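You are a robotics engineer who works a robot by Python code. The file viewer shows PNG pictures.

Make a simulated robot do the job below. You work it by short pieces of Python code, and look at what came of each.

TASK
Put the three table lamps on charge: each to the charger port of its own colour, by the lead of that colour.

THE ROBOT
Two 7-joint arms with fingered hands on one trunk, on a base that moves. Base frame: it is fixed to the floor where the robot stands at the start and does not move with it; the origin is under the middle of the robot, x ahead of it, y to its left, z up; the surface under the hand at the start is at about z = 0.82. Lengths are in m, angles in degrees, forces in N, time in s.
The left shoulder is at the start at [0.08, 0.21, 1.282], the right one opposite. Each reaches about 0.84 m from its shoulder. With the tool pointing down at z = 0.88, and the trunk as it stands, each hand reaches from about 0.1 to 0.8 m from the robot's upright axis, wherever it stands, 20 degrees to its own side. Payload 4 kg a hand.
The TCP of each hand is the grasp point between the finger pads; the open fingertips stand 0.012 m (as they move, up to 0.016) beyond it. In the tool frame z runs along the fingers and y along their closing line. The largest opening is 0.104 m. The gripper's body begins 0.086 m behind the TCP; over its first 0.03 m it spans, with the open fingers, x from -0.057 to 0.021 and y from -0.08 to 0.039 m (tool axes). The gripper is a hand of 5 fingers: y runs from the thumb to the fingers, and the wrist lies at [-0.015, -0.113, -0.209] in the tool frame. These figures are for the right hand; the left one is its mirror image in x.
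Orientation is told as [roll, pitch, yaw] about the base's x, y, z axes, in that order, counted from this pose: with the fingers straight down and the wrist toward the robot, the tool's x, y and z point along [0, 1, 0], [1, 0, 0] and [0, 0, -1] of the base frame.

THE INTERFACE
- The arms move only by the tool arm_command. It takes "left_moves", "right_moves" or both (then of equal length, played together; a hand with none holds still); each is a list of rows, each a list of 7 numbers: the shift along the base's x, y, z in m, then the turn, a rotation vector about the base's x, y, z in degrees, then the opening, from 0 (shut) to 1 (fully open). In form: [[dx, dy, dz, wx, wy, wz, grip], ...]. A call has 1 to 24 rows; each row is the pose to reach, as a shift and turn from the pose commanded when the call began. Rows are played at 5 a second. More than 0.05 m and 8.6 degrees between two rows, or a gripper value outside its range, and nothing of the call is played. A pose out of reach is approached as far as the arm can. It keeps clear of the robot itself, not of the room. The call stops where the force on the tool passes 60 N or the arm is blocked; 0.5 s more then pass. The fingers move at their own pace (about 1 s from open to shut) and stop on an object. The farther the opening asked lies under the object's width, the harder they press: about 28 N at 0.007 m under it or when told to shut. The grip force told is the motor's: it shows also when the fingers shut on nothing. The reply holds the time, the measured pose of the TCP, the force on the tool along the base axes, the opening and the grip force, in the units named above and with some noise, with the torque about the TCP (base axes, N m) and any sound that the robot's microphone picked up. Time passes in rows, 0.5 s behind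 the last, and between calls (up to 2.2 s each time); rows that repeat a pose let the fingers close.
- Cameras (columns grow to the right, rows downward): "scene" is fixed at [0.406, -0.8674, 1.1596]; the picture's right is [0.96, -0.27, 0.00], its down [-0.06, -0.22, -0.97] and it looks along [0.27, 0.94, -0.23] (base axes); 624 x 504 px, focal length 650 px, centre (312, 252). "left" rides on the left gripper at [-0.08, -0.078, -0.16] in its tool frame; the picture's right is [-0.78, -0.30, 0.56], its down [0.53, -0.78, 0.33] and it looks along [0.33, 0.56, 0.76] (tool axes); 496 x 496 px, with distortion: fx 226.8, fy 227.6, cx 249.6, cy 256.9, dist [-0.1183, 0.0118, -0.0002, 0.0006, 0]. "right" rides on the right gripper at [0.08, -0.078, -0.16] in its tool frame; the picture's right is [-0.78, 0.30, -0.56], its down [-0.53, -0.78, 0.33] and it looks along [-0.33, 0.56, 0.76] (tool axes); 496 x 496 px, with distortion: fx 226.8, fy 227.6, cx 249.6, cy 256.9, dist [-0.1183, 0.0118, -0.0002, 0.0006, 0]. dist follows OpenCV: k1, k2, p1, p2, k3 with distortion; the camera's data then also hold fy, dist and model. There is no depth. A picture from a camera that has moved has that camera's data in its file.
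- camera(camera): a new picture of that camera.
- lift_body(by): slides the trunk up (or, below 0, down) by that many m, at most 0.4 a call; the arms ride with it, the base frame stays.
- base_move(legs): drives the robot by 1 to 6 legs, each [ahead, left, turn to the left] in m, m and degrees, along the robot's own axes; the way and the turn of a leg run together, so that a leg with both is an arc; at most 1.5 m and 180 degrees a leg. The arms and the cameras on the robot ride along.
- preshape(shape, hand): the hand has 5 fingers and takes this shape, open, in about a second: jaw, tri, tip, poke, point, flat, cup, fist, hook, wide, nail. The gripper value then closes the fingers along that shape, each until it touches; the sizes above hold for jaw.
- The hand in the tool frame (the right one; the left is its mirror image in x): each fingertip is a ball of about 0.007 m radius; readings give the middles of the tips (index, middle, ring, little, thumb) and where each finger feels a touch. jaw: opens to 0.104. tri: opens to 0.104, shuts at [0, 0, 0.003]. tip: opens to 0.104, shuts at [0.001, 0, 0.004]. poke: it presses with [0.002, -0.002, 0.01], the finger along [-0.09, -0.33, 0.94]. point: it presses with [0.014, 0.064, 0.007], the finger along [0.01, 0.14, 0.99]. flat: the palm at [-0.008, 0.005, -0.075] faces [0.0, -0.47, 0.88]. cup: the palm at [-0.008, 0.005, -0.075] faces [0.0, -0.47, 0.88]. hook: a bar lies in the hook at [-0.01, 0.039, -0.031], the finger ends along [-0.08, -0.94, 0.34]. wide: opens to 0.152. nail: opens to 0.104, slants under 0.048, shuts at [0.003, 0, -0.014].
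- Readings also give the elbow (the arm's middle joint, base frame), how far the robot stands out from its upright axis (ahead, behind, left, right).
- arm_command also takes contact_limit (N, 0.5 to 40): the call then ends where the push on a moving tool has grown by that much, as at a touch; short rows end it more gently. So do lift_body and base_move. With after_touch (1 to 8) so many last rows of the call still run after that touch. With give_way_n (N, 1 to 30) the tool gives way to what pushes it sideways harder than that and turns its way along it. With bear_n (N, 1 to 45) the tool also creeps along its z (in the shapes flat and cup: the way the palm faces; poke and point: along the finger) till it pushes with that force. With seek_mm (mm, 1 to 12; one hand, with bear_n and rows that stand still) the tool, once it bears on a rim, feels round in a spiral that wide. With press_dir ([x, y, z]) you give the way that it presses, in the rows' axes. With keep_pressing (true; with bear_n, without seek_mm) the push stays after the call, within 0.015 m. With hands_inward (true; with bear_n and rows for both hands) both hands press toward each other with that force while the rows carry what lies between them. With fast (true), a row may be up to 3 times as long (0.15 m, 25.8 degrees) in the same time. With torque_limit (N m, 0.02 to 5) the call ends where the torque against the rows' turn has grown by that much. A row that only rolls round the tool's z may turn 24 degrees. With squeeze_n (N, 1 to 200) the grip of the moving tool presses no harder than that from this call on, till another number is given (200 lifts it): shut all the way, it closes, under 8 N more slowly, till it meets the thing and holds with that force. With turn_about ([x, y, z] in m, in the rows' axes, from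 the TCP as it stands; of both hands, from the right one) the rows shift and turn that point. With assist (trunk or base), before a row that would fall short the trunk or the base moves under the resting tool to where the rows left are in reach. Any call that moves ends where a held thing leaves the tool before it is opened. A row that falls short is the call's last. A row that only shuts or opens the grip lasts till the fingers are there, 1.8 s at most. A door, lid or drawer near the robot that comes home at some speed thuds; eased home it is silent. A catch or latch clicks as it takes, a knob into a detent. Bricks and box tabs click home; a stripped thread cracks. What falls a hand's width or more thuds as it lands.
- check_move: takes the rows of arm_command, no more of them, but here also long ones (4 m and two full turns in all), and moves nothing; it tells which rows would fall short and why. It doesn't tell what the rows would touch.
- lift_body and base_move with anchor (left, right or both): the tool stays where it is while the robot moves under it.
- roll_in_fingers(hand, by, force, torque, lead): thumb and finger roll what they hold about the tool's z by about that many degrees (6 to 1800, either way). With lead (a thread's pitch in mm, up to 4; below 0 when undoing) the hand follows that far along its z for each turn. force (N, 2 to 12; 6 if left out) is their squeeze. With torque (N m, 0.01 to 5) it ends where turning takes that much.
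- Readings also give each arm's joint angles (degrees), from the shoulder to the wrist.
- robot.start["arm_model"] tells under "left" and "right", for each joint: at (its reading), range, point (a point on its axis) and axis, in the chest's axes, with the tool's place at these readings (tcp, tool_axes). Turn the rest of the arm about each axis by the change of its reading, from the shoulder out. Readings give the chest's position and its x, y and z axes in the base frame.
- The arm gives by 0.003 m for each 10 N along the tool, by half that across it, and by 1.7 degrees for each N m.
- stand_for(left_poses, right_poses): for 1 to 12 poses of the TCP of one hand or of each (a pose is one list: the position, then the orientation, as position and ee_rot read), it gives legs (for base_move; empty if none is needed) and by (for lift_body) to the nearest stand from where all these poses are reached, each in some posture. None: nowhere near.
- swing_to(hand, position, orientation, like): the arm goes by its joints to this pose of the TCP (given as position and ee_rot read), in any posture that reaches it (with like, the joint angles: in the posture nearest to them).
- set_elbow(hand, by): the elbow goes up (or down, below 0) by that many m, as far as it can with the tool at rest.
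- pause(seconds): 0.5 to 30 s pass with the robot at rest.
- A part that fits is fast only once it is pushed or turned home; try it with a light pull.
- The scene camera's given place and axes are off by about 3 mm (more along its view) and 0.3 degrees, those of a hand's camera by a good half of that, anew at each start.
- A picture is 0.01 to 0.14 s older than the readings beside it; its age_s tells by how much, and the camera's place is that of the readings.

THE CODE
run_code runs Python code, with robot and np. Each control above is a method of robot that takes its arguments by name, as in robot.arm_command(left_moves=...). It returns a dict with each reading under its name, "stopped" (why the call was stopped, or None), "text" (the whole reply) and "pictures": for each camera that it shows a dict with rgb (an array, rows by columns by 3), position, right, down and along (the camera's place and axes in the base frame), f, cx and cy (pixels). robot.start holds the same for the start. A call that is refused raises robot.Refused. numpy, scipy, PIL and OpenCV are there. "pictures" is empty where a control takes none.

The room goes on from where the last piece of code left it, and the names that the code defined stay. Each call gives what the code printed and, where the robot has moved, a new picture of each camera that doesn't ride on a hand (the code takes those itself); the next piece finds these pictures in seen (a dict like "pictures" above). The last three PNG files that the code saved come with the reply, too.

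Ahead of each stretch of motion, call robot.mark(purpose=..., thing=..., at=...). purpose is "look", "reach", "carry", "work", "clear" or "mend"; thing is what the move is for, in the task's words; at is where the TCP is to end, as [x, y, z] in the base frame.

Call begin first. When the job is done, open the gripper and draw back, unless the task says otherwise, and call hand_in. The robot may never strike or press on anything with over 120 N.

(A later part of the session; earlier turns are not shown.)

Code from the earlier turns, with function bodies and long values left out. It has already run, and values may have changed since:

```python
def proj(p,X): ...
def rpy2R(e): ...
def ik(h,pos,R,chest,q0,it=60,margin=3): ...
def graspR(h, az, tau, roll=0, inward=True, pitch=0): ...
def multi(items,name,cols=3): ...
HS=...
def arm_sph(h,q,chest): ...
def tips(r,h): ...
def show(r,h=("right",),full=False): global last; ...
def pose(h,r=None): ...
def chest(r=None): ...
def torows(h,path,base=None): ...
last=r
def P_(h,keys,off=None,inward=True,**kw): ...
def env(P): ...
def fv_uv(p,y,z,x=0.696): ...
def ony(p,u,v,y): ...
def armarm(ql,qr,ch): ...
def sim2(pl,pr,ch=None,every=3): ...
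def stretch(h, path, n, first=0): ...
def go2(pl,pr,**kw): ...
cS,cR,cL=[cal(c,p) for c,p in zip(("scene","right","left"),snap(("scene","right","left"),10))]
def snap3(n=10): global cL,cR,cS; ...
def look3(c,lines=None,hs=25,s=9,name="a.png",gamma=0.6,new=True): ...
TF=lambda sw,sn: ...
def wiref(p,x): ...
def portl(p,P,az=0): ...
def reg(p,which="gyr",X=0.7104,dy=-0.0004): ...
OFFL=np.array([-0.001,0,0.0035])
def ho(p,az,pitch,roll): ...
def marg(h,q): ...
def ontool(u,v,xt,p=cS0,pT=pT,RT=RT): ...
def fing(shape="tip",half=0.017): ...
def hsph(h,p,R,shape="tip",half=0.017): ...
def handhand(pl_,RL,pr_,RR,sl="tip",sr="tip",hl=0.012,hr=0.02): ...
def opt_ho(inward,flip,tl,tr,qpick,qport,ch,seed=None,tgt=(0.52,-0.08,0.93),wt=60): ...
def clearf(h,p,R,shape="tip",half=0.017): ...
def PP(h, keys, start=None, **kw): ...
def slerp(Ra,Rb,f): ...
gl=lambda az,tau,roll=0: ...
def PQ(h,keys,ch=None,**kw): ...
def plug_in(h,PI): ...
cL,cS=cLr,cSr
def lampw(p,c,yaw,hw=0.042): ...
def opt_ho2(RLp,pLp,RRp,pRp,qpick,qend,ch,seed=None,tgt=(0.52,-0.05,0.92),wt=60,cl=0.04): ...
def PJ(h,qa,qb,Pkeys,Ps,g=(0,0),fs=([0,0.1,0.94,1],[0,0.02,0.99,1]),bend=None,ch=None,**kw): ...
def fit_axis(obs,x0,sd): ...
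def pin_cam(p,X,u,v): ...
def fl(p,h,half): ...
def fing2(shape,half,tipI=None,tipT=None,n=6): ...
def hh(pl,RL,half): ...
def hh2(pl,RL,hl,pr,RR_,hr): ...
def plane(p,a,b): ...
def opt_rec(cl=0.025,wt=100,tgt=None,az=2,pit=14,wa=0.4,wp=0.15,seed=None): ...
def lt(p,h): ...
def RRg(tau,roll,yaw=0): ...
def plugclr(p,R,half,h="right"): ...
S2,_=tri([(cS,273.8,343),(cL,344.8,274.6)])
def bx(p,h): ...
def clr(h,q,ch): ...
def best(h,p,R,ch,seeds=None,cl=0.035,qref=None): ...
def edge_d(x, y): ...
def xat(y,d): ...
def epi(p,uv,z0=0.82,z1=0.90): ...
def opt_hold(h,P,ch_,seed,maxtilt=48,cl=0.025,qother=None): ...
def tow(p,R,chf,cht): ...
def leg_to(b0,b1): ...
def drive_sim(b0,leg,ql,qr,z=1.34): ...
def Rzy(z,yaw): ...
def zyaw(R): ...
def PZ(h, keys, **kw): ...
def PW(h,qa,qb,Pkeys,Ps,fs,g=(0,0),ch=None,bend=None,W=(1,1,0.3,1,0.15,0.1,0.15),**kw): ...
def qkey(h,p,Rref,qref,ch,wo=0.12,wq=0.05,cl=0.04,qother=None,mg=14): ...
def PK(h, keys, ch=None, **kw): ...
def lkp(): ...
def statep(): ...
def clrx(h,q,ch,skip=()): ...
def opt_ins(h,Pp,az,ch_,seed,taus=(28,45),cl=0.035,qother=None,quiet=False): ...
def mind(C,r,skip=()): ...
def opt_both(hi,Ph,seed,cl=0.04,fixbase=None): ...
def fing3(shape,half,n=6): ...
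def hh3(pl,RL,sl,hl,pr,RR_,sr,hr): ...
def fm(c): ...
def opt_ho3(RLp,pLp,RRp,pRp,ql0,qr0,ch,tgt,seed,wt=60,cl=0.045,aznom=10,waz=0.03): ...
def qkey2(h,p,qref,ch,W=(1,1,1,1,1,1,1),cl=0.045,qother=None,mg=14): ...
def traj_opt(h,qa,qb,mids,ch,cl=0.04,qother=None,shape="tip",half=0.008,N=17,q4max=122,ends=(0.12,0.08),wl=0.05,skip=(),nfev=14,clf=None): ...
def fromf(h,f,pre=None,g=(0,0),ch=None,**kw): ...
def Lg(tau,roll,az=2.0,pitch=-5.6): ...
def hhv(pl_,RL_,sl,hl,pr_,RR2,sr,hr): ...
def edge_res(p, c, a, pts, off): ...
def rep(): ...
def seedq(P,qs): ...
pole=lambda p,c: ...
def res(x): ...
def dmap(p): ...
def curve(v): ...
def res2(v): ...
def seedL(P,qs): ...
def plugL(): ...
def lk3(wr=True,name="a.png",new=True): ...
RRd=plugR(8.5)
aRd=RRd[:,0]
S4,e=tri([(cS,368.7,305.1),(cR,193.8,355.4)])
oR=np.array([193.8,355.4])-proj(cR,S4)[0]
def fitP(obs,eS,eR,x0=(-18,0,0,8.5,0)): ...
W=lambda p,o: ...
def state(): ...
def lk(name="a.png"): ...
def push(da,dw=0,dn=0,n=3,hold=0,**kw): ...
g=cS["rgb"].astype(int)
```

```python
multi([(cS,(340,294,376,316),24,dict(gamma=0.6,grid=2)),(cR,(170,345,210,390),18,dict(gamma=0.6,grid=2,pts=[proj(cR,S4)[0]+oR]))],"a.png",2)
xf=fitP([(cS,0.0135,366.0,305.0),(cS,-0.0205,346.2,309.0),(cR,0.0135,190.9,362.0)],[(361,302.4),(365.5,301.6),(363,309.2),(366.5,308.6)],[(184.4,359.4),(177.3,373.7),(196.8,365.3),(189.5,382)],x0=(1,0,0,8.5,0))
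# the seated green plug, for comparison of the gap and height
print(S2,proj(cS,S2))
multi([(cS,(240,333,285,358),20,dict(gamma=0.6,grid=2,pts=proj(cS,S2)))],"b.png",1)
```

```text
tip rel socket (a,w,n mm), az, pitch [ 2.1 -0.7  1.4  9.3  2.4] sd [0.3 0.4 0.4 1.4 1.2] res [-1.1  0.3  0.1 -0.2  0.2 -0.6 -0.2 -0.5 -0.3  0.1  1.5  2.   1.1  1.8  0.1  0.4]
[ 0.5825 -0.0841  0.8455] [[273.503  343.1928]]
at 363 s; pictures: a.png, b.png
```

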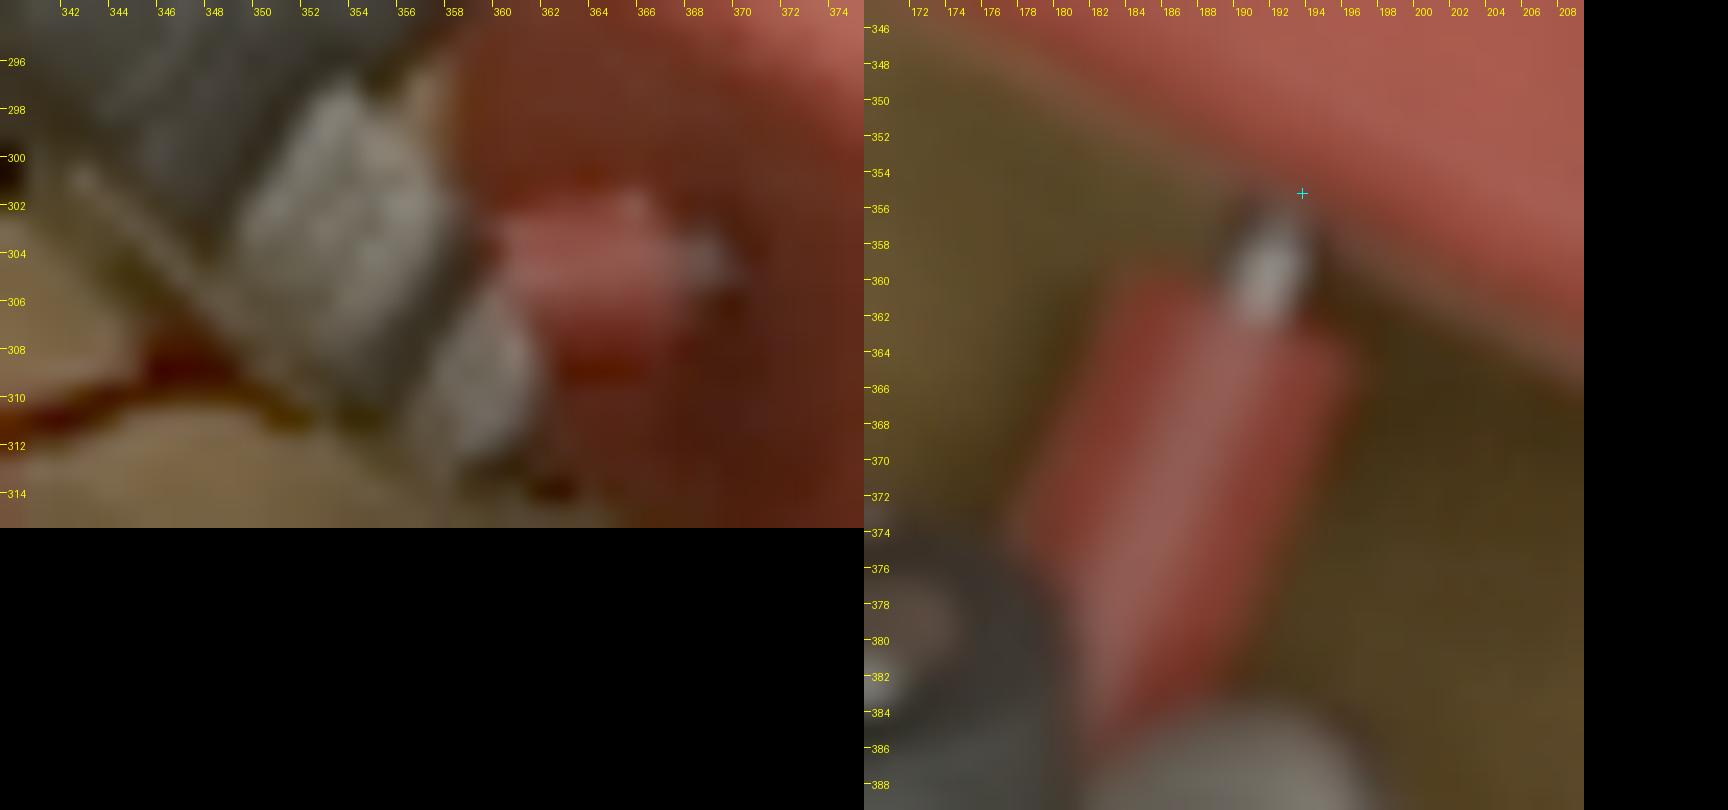

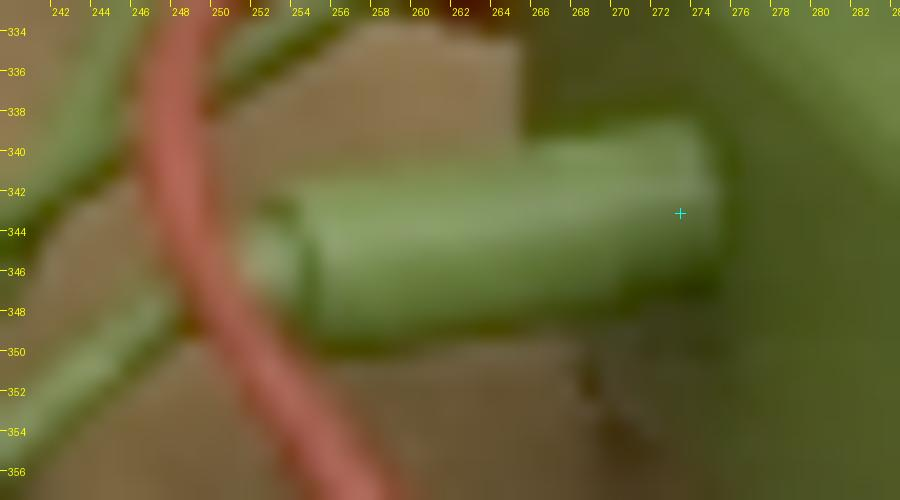

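```python
r=push(3.0,-0.4,1.5,n=3,hold=1); lk()
```

```text
t 363.9 stopped: None
  left pos [0.733, 0.0275, 0.8506] rot [38.2, 0.1, -80.6] F [-11.0, -0.4, -0.6] T [0.01, 0.05, -0.02] w 0.0071 gf 13.0
   q [30.1, 22.1, -37.2, 61.4, 62.9, -55.5, -126.8] elbow [0.3043, 0.061, 1.0618] tips [-0.0013, 0.0105, 0.0038] [-0.002, -0.0111, 0.0028]
  > left_touch: [[-0.0008, 0.0063, 0.0044], -, -, -, [-0.0015, -0.0064, 0.0021]]
  > left joints allow a turn about the tool's z of: [210.0, -70.0]
  pinch rel socket (mm) [-27.1  -0.6   1.4] rigid tip [ 4.8 -2.8  2.1] touch [[-25.6, -7.2, 1.0], [-27.8, 5.5, 2.4]] F [-10.9   1.2  -0.6] w 0.0071 rightF [0.5, -2.1, 15.1] rightpos [0.8175, 0.0101, 0.875]
at 364 s; pictures: scene, a.png
```

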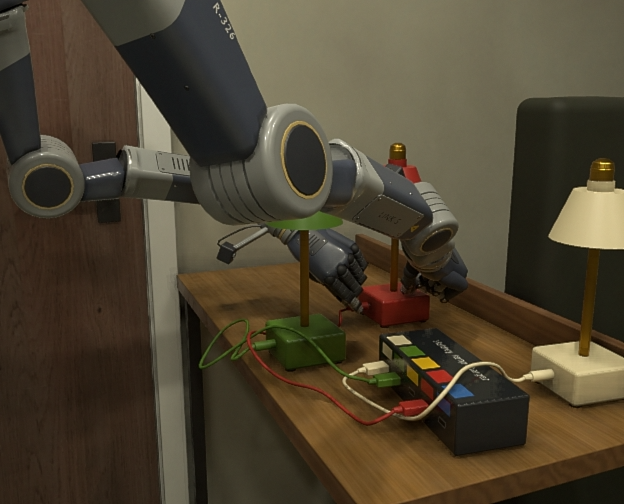

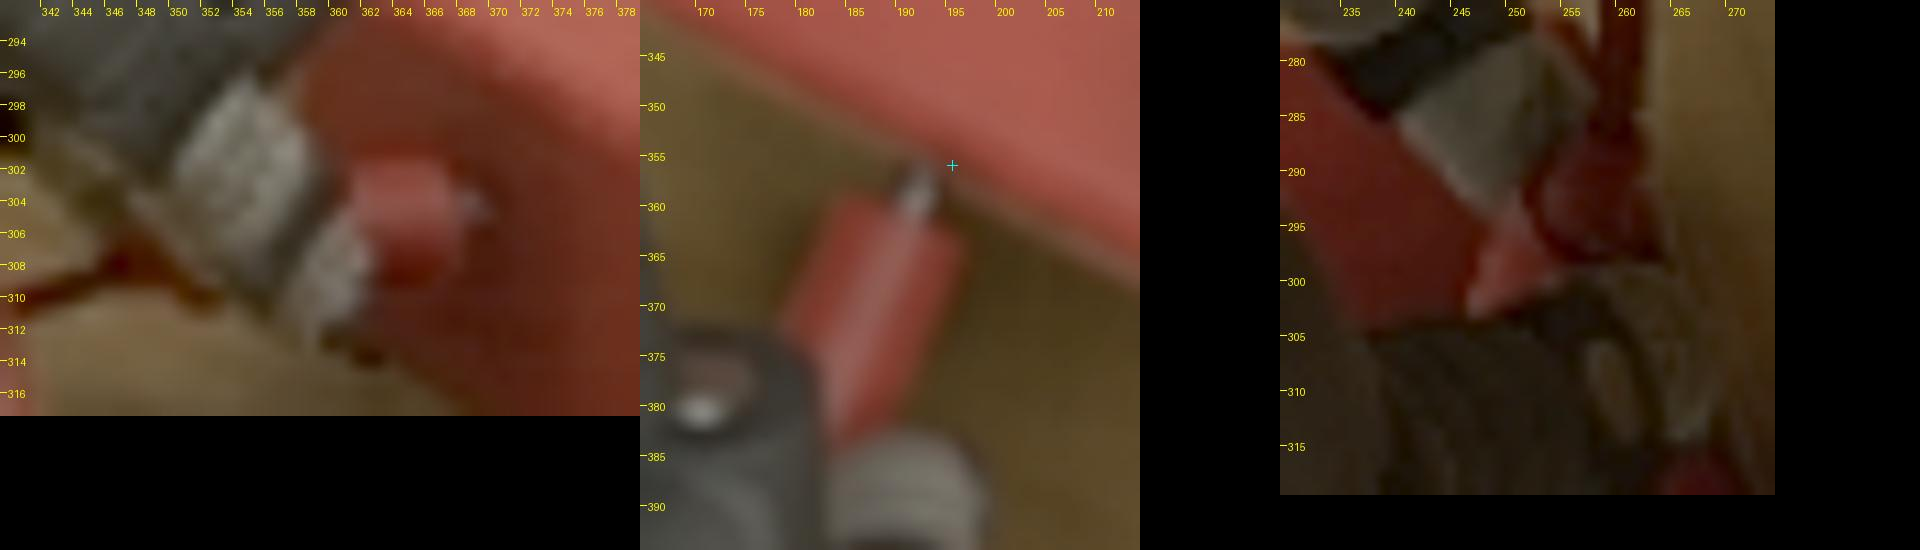

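```python
r=push(1.6,0.2,0.2,n=2,hold=2); lk()
```

```text
t 364.9 stopped: None
  left pos [0.7341, 0.0277, 0.8501] rot [38.5, 0.2, -80.5] F [-8.5, 2.0, 0.2] T [0.02, 0.01, 0.07] w 0.0076 gf 13.0
   q [29.9, 22.3, -37.1, 61.2, 63.0, -55.1, -126.7] elbow [0.3066, 0.0622, 1.0582] tips [-0.005, 0.0084, 0.0039] [-0.001, -0.0119, 0.0029]
  > left_touch: [[-0.004, 0.0046, 0.0027], -, -, -, [-0.0022, -0.0077, 0.0039]]
  > left joints allow a turn about the tool's z of: [210.0, -70.0]
  pinch rel socket (mm) [-27.    0.9  -0. ] rigid tip [ 6.  -2.7  1.8] touch [[-28.1, -5.5, -0.1], [-26.1, 6.8, 0.1]] F [-8.1  3.2  0.2] w 0.0076 rightF [-0.1, -2.7, 16.1] rightpos [0.8176, 0.0101, 0.875]
at 365 s; pictures: scene, a.png
```

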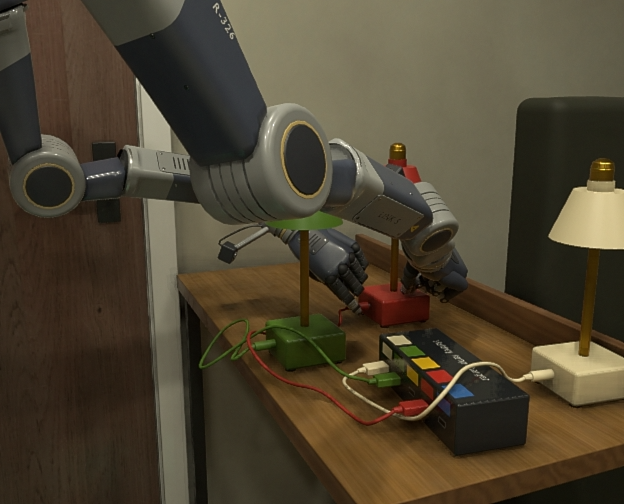

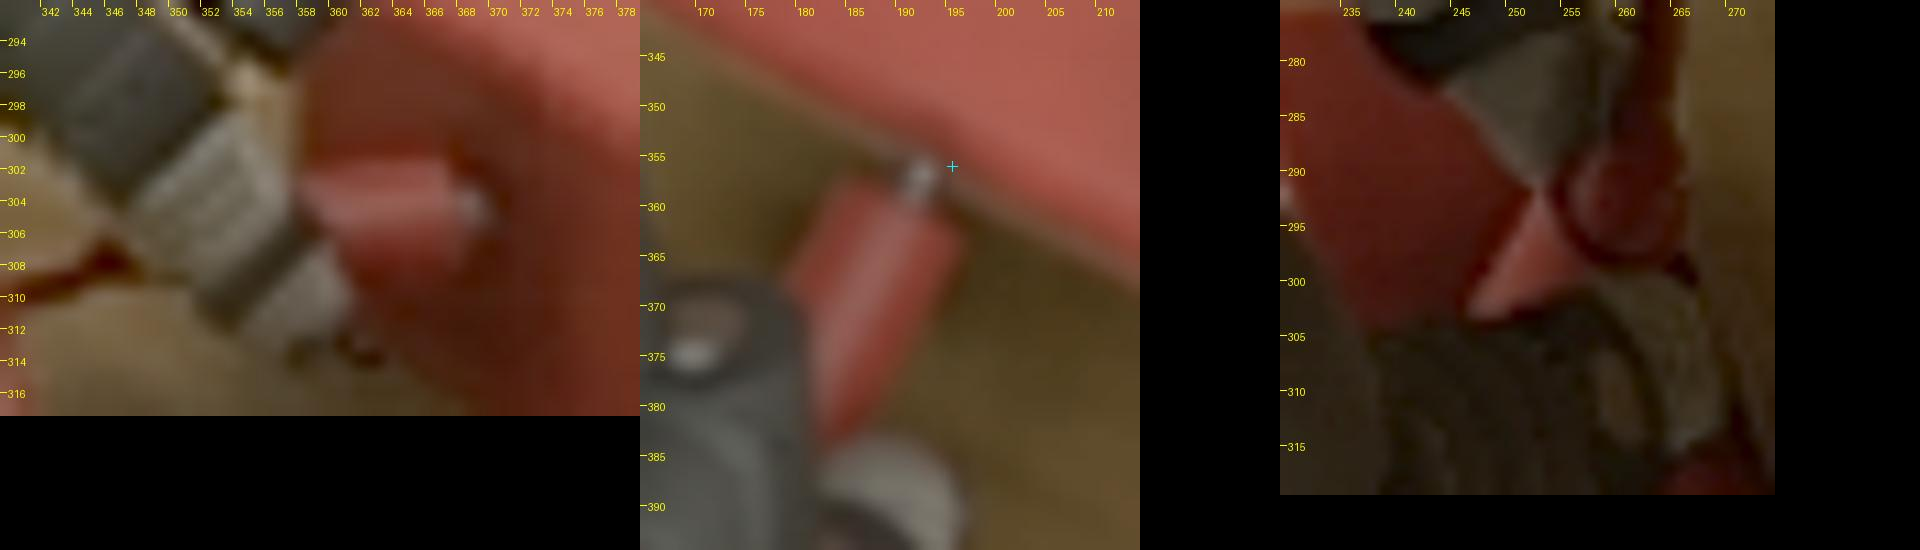

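```python
ch=chest(); ql=np.array(last["left_joint angles"]); qr=np.array(last["right_joint angles"])
def detail(q):
    C,r_,nm=arm_sph("left",q,ch); D=env(C); return {k:(round(float((d-r_).min()),3),int((d-r_).argmin())) for k,d in D.items() if (d-r_).min()<0.05}
for tau in (38,45,50,55):
    for roll in (-25,-12,0,12):
        R=graspR("left",8.5,tau,roll); o=[]
        for a_ in (-0.037,-0.028):
            p=S4+aRd*a_-R@OFFL; q,ok=ik("left",p,R,ch,ql); o.append((ok,q,p))
        print(tau,roll,o[0][0],o[0][1].round(),"z",R[:,2].round(2),detail(o[0][1]),clearf("left",o[0][2],R,"tip",0.017),clearf("left",o[1][2],R,"tip",0.009),armarm(o[1][1],qr,ch)[0])
print(HS.round(3))
multi([(cS,(290,240,390,345),9,dict(gamma=0.6,grid=10))],"b.png",1)
```

```text
38 -25 True [  29.   28.  -29.   39.   93.  -69. -147.] z [ 0.66 -0.24 -0.71] {'base_g': (0.045, 7), 'table': (0.036, 2)} (0.01, 'table', 'thumb0') (0.013, 'table', 'thumb0') 0.076
38 -12 True [  31.   23.  -33.   53.   78.  -62. -137.] z [ 0.63 -0.07 -0.77] {'base_g': (0.036, 7)} (0.013, 'table', 'thumb0') (0.015, 'table', 'thumb0') 0.061
38 0 True [  31.   21.  -37.   62.   63.  -57. -128.] z [ 0.61  0.09 -0.79] {'base_g': (0.028, 7)} (0.017, 'table', 'index0') (0.017, 'table', 'index0') 0.048
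38 12 True [  30.   20.  -42.   68.   46.  -54. -117.] z [ 0.58  0.25 -0.77] {'lamp_g': (0.032, 0), 'base_g': (0.02, 7), 'table': (0.047, 7)} (0.013, 'table', 'index0') (0.015, 'table', 'index0') 0.037
45 -25 True [  31.   24.  -28.   42.   97.  -66. -155.] z [ 0.74 -0.19 -0.64] {'base_g': (0.039, 7), 'table': (0.017, 2)} (0.01, 'table', 'thumb0') (0.013, 'table', 'thumb0') 0.08
45 -12 True [  33.   19.  -32.   55.   82.  -59. -147.] z [ 0.72 -0.04 -0.69] {'base_g': (0.03, 7), 'table': (0.038, 2)} (0.013, 'table', 'thumb0') (0.015, 'table', 'thumb0') 0.066
45 0 True [  33.   17.  -36.   64.   66.  -53. -138.] z [ 0.7   0.1  -0.71] {'base_g': (0.021, 7), 'table': (0.048, 7)} (0.017, 'table', 'index0') (0.017, 'table', 'index0') 0.054
45 12 True [  32.   16.  -41.   69.   49.  -49. -128.] z [ 0.68  0.25 -0.69] {'lamp_g': (0.034, 0), 'base_g': (0.013, 7), 'table': (0.042, 7)} (0.013, 'table', 'index0') (0.015, 'table', 'index0') 0.044
50 -25 True [  31.   21.  -27.   42.  100.  -65. -161.] z [ 0.8  -0.16 -0.58] {'base_g': (0.034, 7), 'table': (0.004, 2)} (0.004, 'table', 'body') (0.004, 'table', 'body') 0.083
50 -12 True [  34.   17.  -31.   55.   85.  -57. -154.] z [ 0.78 -0.02 -0.63] {'base_g': (0.025, 7), 'table': (0.024, 2)} (0.013, 'table', 'thumb0') (0.015, 'table', 'thumb0') 0.069
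50 0 True [  34.   14.  -35.   64.   70.  -51. -146.] z [ 0.76  0.11 -0.64] {'base_g': (0.017, 7), 'table': (0.041, 2)} (0.017, 'table', 'index0') (0.017, 'table', 'index0') 0.058
50 12 True [  34.   13.  -40.   70.   53.  -46. -137.] z [ 0.74  0.25 -0.63] {'lamp_g': (0.038, 0), 'base_g': (0.009, 7), 'table': (0.038, 7)} (0.012, 'base_g', 'index2') (0.015, 'table', 'index0') 0.05
55 -25 True [  31.   19.  -27.   42.  104.  -64. -168.] z [ 0.85 -0.12 -0.52] {'base_g': (0.029, 7), 'table': (-0.01, 2)} (-0.011, 'table', 'body') (-0.011, 'table', 'body') 0.086
55 -12 True [  34.   15.  -30.   54.   90.  -56. -162.] z [ 0.83  0.   -0.56] {'base_g': (0.021, 7), 'table': (0.008, 2)} (0.008, 'table', 'body') (0.008, 'table', 'body') 0.073
55 0 True [  35.   12.  -34.   63.   75.  -49. -156.] z [ 0.81  0.12 -0.57] {'base_g': (0.013, 7), 'table': (0.025, 2)} (0.016, 'base_g', 'index2') (0.017, 'table', 'index0') 0.063
55 12 True [  35.   11.  -39.   69.   58.  -44. -147.] z [ 0.79  0.24 -0.56] {'lamp_g': (0.043, 0), 'base_g': (0.006, 7), 'table': (0.033, 7)} (0.008, 'base_g', 'index2') (0.015, 'table', 'index0') 0.055
[[-0.015 -0.045 -0.125  0.045]
 [-0.015 -0.075 -0.16   0.047]
 [ 0.08  -0.078 -0.16   0.028]
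 [ 0.04  -0.078 -0.16   0.03 ]
 [-0.035 -0.005 -0.09   0.024]
 [ 0.    -0.005 -0.09   0.024]
 [-0.04   0.02  -0.06   0.018]
 [ 0.005  0.025 -0.06   0.018]
 [ 0.    -0.04  -0.075  0.02 ]]
at 365 s; pictures: b.png
```

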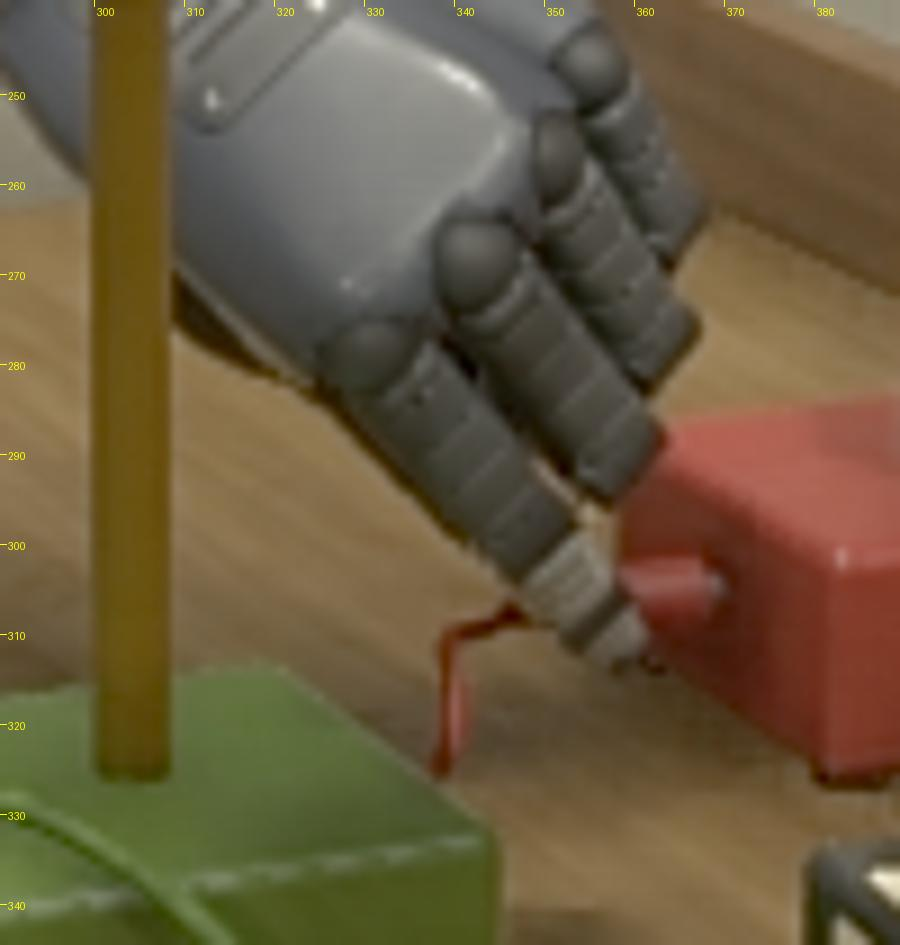

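```python
Rc=rpy2R([38.8,0.2,-80.5]); pc=np.array([0.7292,0.0289,0.8482])+RRd@np.array([9.3,-1.5,3.5])*1e-3
pu=pc+RRd@np.array([-5.7,1.4,-3.1])*1e-3
Rn=graspR("left",8.5,48,-4); offc=np.array([-0.0006,0,0.0033])
Pn=S4+RRd@np.array([-37.0,1.7,0.4])*1e-3; Pu=pu+Rc@offc
path=[((pc+pu)/2,Rc,0),(pu,Rc,0),(pu,Rc,0.18)]
for s_ in (0.3,0.7,1.0,1.0):
    R=slerp(Rc,Rn,s_); path.append((Pu+(Pn-Pu)*s_-R@offc,R,0.18))
rows=torows("left",path,base=(pc,Rc)); print(np.round(rows,4))
robot.mark(purpose="mend",thing="red lead's round plug (new grip on its neck)",at=[float(x) for x in path[-1][0]])
r=robot.arm_command(left_moves=rows); show(r,("left",)); state(); print(((tips(last,"left")[[0,4]]-S4)@RRd*1000).round(1))
def lk(name="a.png",L=False):
    snap3(); W=(lambda p:lt(p,"left")) if L else (lambda p:None)
    multi([(cS,(335,290,380,320),14,dict(gamma=0.6,grid=5,lines=W(cS))),(cR,(145,345,210,415),9,dict(gamma=0.6,lines=W(cR))),(cL,(225,272,280,327),11,dict(gamma=0.6,lines=W(cL)))],name,3)
lk(); lk("b.png",True)
```

```text
[[-0.0029  0.0003 -0.0015  0.      0.      0.      0.    ]
 [-0.0058  0.0005 -0.0031  0.      0.      0.      0.    ]
 [-0.0058  0.0005 -0.0031  0.      0.      0.      0.18  ]
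 [-0.0092  0.0003 -0.0031 -0.8102 -2.9218 -0.2077  0.18  ]
 [-0.0138  0.0001 -0.0031 -1.8905 -6.8176 -0.4846  0.18  ]
 [-0.0172 -0.0002 -0.0031 -2.7007 -9.7394 -0.6923  0.18  ]
 [-0.0172 -0.0002 -0.0031 -2.7007 -9.7394 -0.6923  0.18  ]]
t 367.2 stopped: None
  left pos [0.722, 0.0294, 0.8488] rot [48.0, -4.2, -81.2] F [-0.3, -0.5, -0.3] T [-0.02, 0.0, 0.01] w 0.0174 gf 0.1
   q [34.3, 15.1, -33.7, 62.4, 73.0, -54.4, -145.8] elbow [0.2805, 0.033, 1.0495] tips [-0.0009, 0.0166, 0.0049] [-0.0006, -0.0185, 0.0021]
  > left joints allow a turn about the tool's z of: [220.0, -80.0]
  pinch rel socket (mm) [-36.3   3.3   0.2] rigid tip [-5.8  0.6  6.1] touch None F [-0.4 -0.5 -0.3] w 0.0174 rightF [-1.0, -3.3, 15.9] rightpos [0.8177, 0.0102, 0.875]
[[-35.3 -14.3   0.5]
 [-37.3  20.9   0. ]]
at 367 s; pictures: scene, a.png, b.png
```

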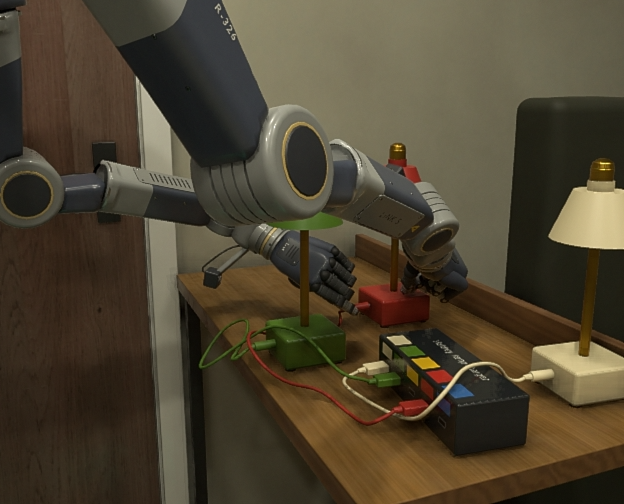

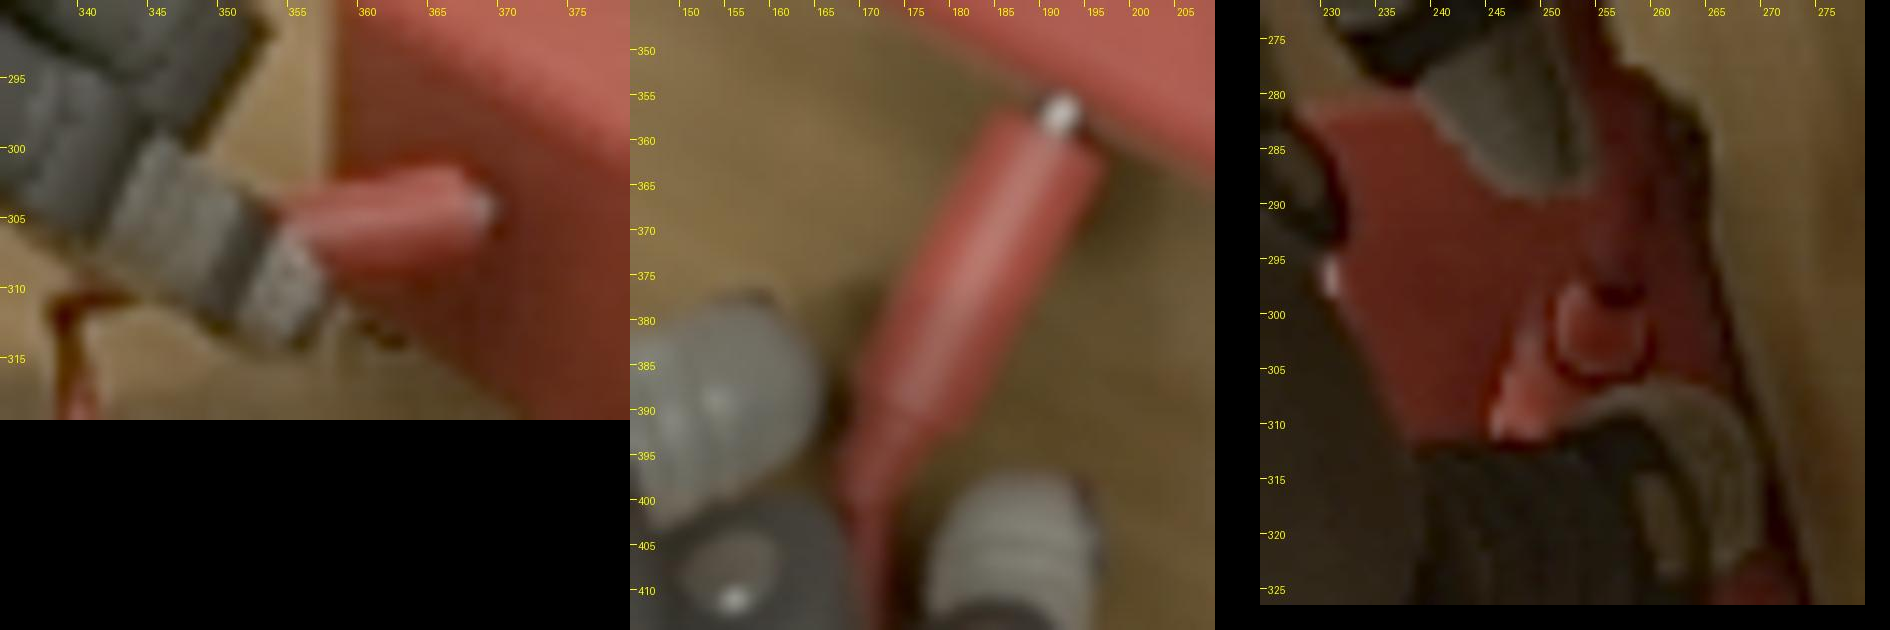

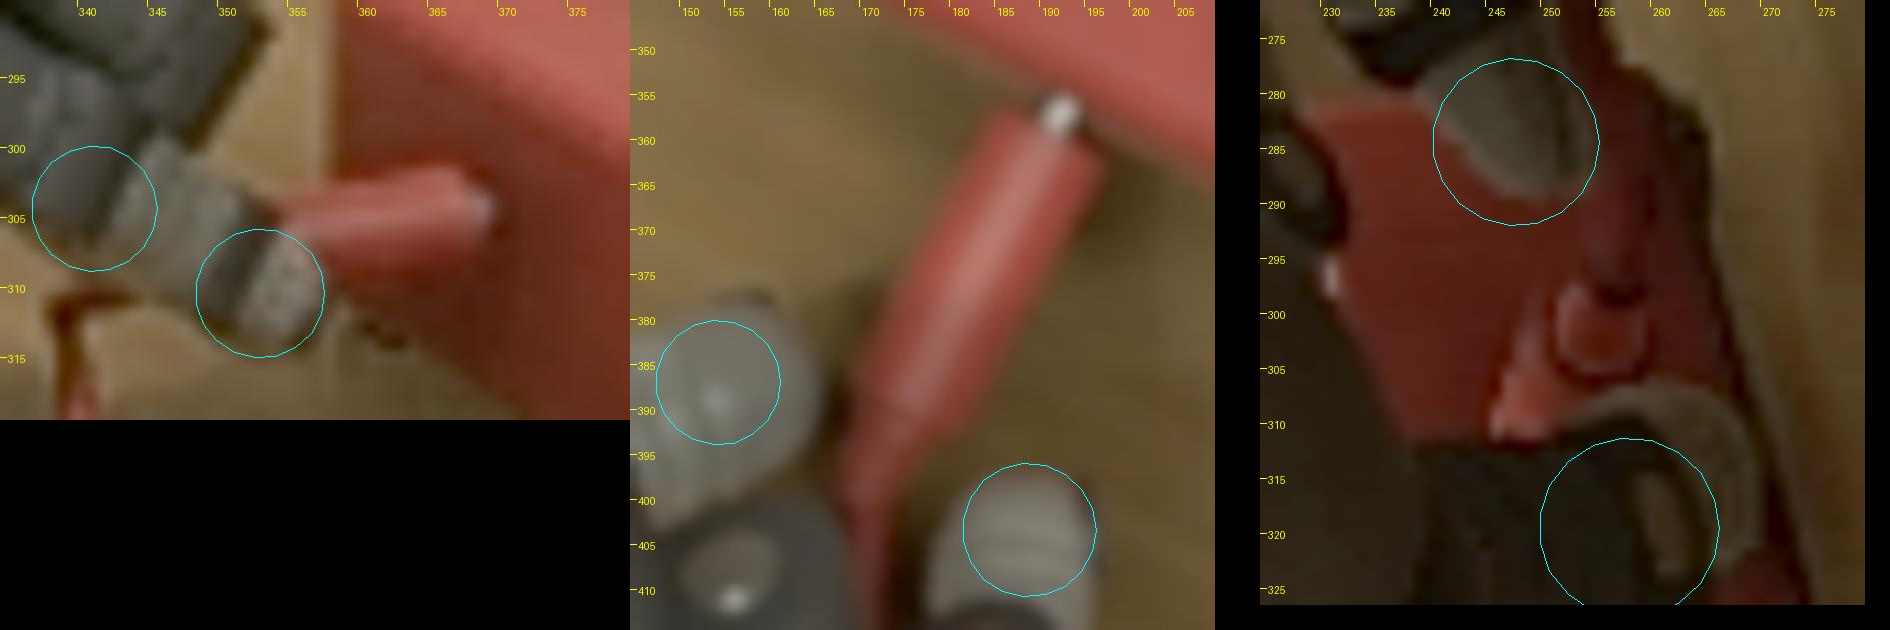

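```python
robot.mark(purpose="work",thing="red lead's round plug into the red lamp",at=[float(x) for x in pose("left")[0]+aRd*0.004])
d=RRd@np.array([-1.0,0,0])*1e-3
r=robot.arm_command(left_moves=[[*map(float,d),0,0,0,0.18],[*map(float,d),0,0,0,0],[*map(float,d),0,0,0,0]],squeeze_n=11); show(r,("left",)); state(); print(((tips(last,"left")[[0,4]]-S4)@RRd*1000).round(1))
lk(); lk("b.png",True)
```

```text
t 368.7 stopped: None
  left pos [0.7199, 0.0292, 0.8477] rot [47.9, -4.2, -81.2] F [-0.8, -0.9, 0.1] T [-0.02, 0.0, 0.05] w 0.0 gf 10.7
   q [34.5, 14.9, -33.7, 62.5, 72.7, -54.5, -145.8] elbow [0.278, 0.0347, 1.0479] tips [-0.0014, 0.0066, 0.0042] [0.0001, -0.008, 0.0036]
  > left_touch: [[-0.001, 0.0027, 0.0059], -, -, -, [-0.0003, -0.0024, 0.0057]]
  > left joints allow a turn about the tool's z of: [220.0, -80.0]
  pinch rel socket (mm) [-38.1   3.2  -1. ] rigid tip [-7.9  0.7  4.9] touch [[-36.8, -0.3, -2.4], [-36.5, 4.8, -2.1]] F [-0.9 -0.8  0.1] w 0.0 rightF [-1.0, -2.7, 15.2] rightpos [0.8177, 0.0102, 0.875]
[[-38.3  -4.2  -1.3]
 [-37.8  10.5  -0.8]]
at 369 s; pictures: scene, a.png, b.png
```

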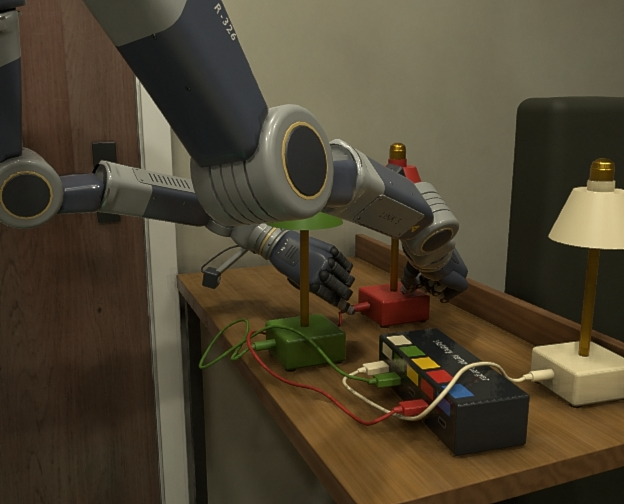

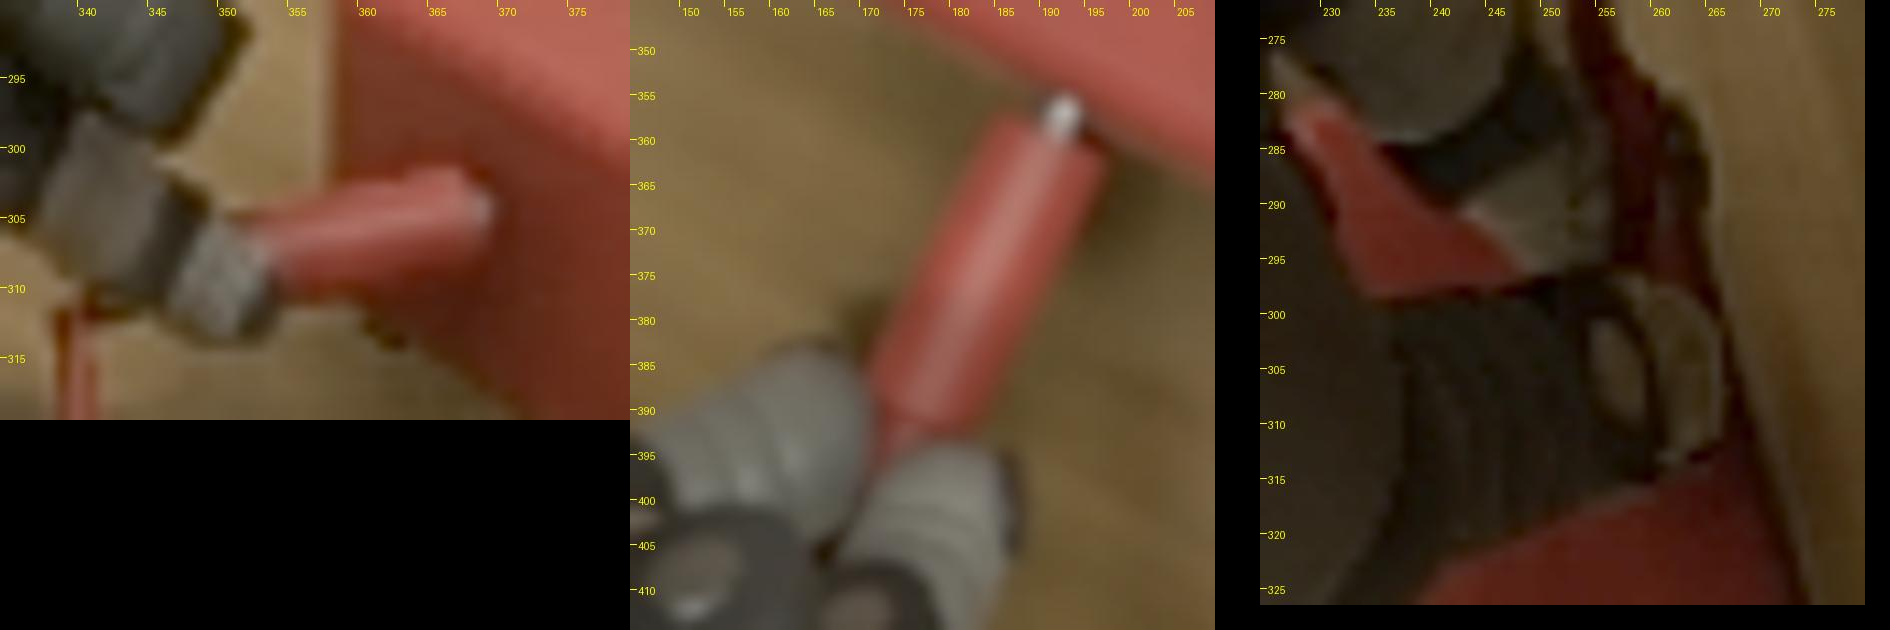

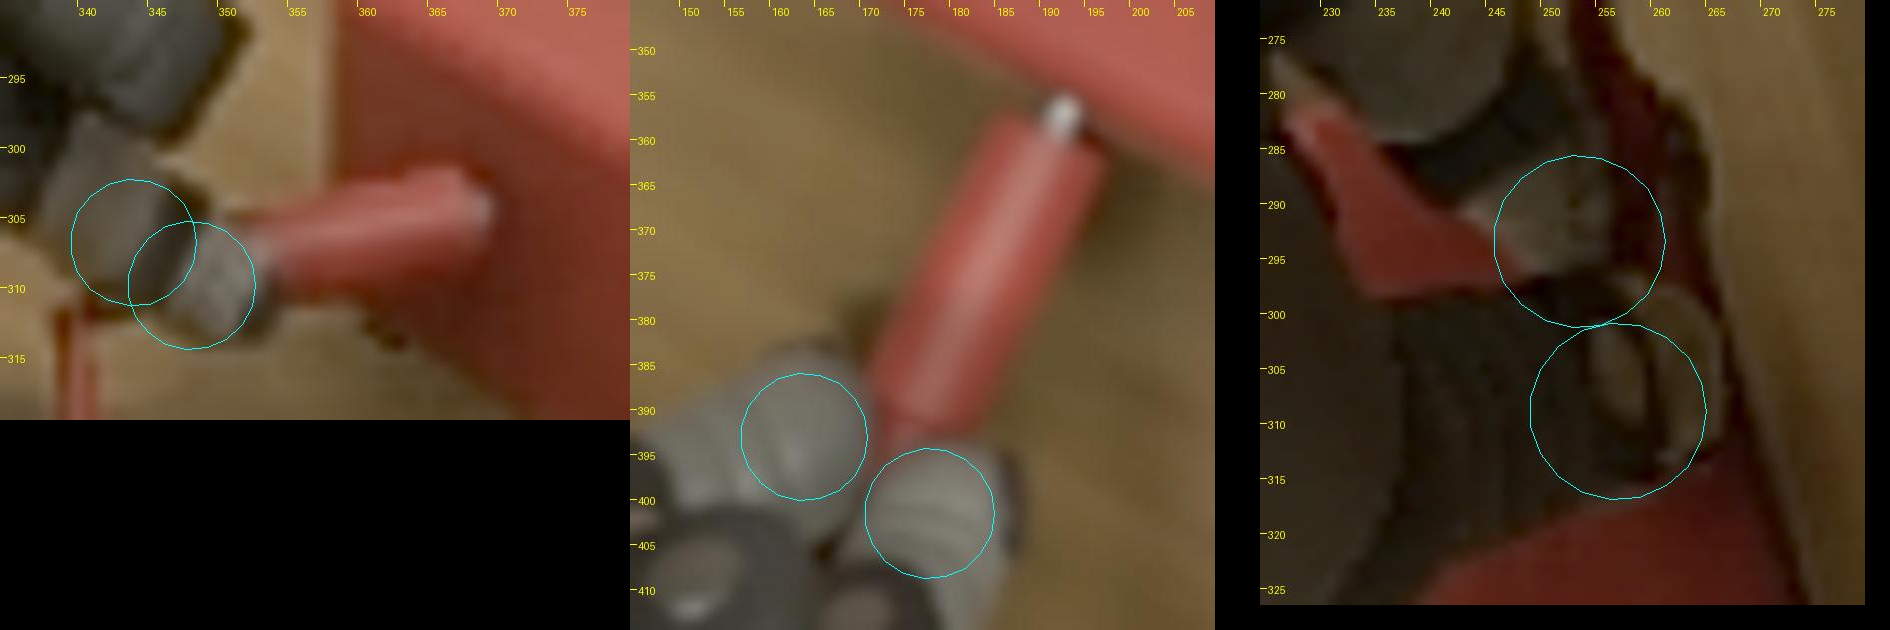

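```python
r=push(5.0,-0.2,2.8,n=4,hold=1); print(((tips(last,"left")[[0,4]]-S4)@RRd*1000).round(1)); lk()
```

```text
t 369.8 stopped: None
  left pos [0.7222, 0.0284, 0.8501] rot [47.6, -4.3, -81.3] F [-6.9, 0.7, -0.5] T [-0.04, 0.03, 0.01] w 0.0 gf 11.1
   q [33.9, 15.7, -33.8, 62.3, 72.7, -54.5, -144.8] elbow [0.2799, 0.0362, 1.0475] tips [-0.0014, 0.0066, 0.0042] [-0.0007, -0.0078, 0.004]
  > left_touch: [[-0.0014, 0.0028, 0.0066], -, -, -, [-0.0004, -0.0038, 0.0053]]
  > left joints allow a turn about the tool's z of: [220.0, -80.0]
  > heard: snap
  pinch rel socket (mm) [-36.    1.9   0.9] rigid tip [-5.7 -0.5  7.2] touch [[-34.4, -1.6, -0.7], [-34.7, 5.1, 0.4]] F [-6.7  1.7 -0.5] w 0.0 rightF [-0.2, -3.0, 13.6] rightpos [0.8176, 0.0102, 0.875]
[[-36.2  -5.3   1.1]
 [-35.9   9.1   0.7]]
at 370 s; pictures: scene, a.png
```

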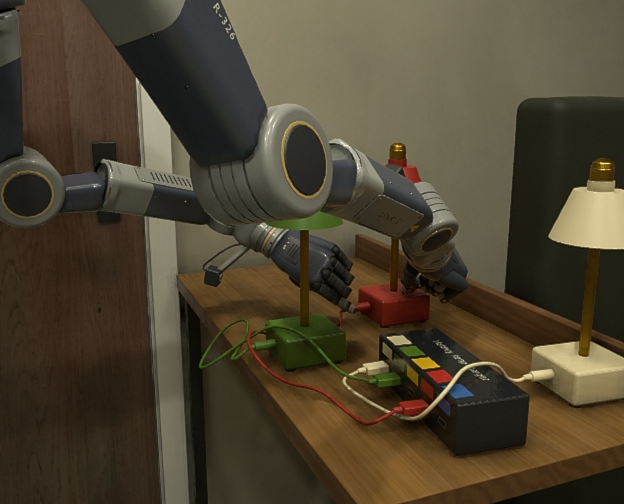

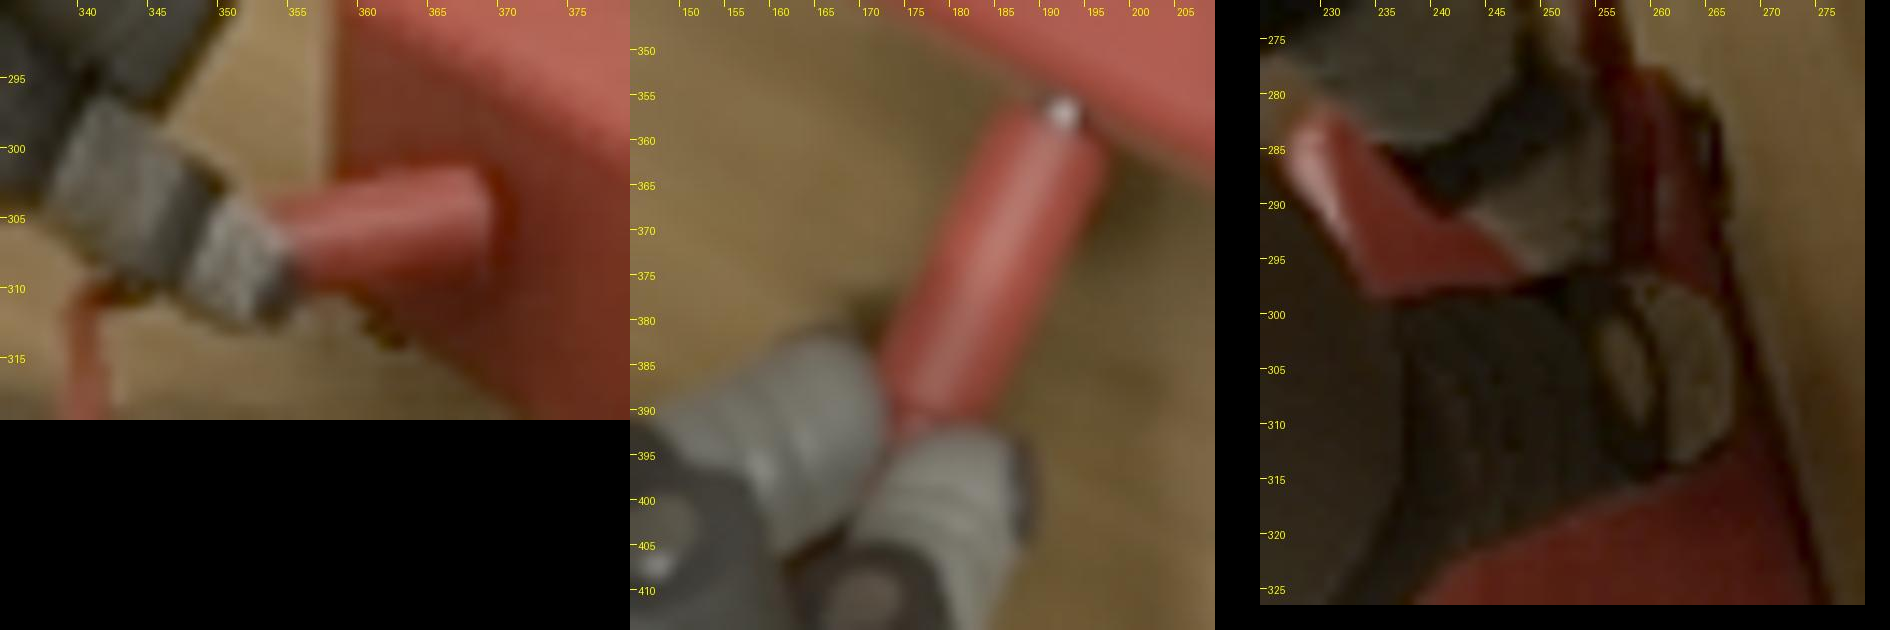

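```python
cRb=cR; cSb=cS
r=push(2.8,0.6,0.9,n=3,hold=1); print(((tips(last,"left")[[0,4]]-S4)@RRd*1000).round(1)); lk()
multi([(cRb,(178,346,206,372),22,dict(gamma=0.6,grid=2)),(cR,(178,346,206,372),22,dict(gamma=0.6,grid=2))],"b.png",2)
```

```text
t 370.7 stopped: None
  left pos [0.7242, 0.0296, 0.8514] rot [47.5, -4.2, -81.3] F [-8.5, -0.9, -0.7] T [0.0, 0.03, -0.01] w 0.0 gf 11.5
   q [33.7, 16.1, -33.8, 62.0, 72.8, -54.5, -144.5] elbow [0.2819, 0.0399, 1.0517] tips [-0.0014, 0.0066, 0.0042] [-0.0007, -0.0078, 0.004]
  > left_touch: [[-0.0005, 0.0025, 0.0066], -, -, -, [-0.0004, -0.0032, 0.0055]]
  > left joints allow a turn about the tool's z of: [220.0, -80.0]
  pinch rel socket (mm) [-33.9   2.8   2.2] rigid tip [-3.5  0.4  8.4] touch [[-31.7, -0.4, 1.2], [-32.4, 5.4, 1.6]] F [-8.5  0.4 -0.7] w 0.0 rightF [0.5, -3.1, 13.8] rightpos [0.8176, 0.0102, 0.875]
[[-34.   -4.4   2.4]
 [-33.8  10.    2. ]]
at 371 s; pictures: scene, a.png, b.png
```

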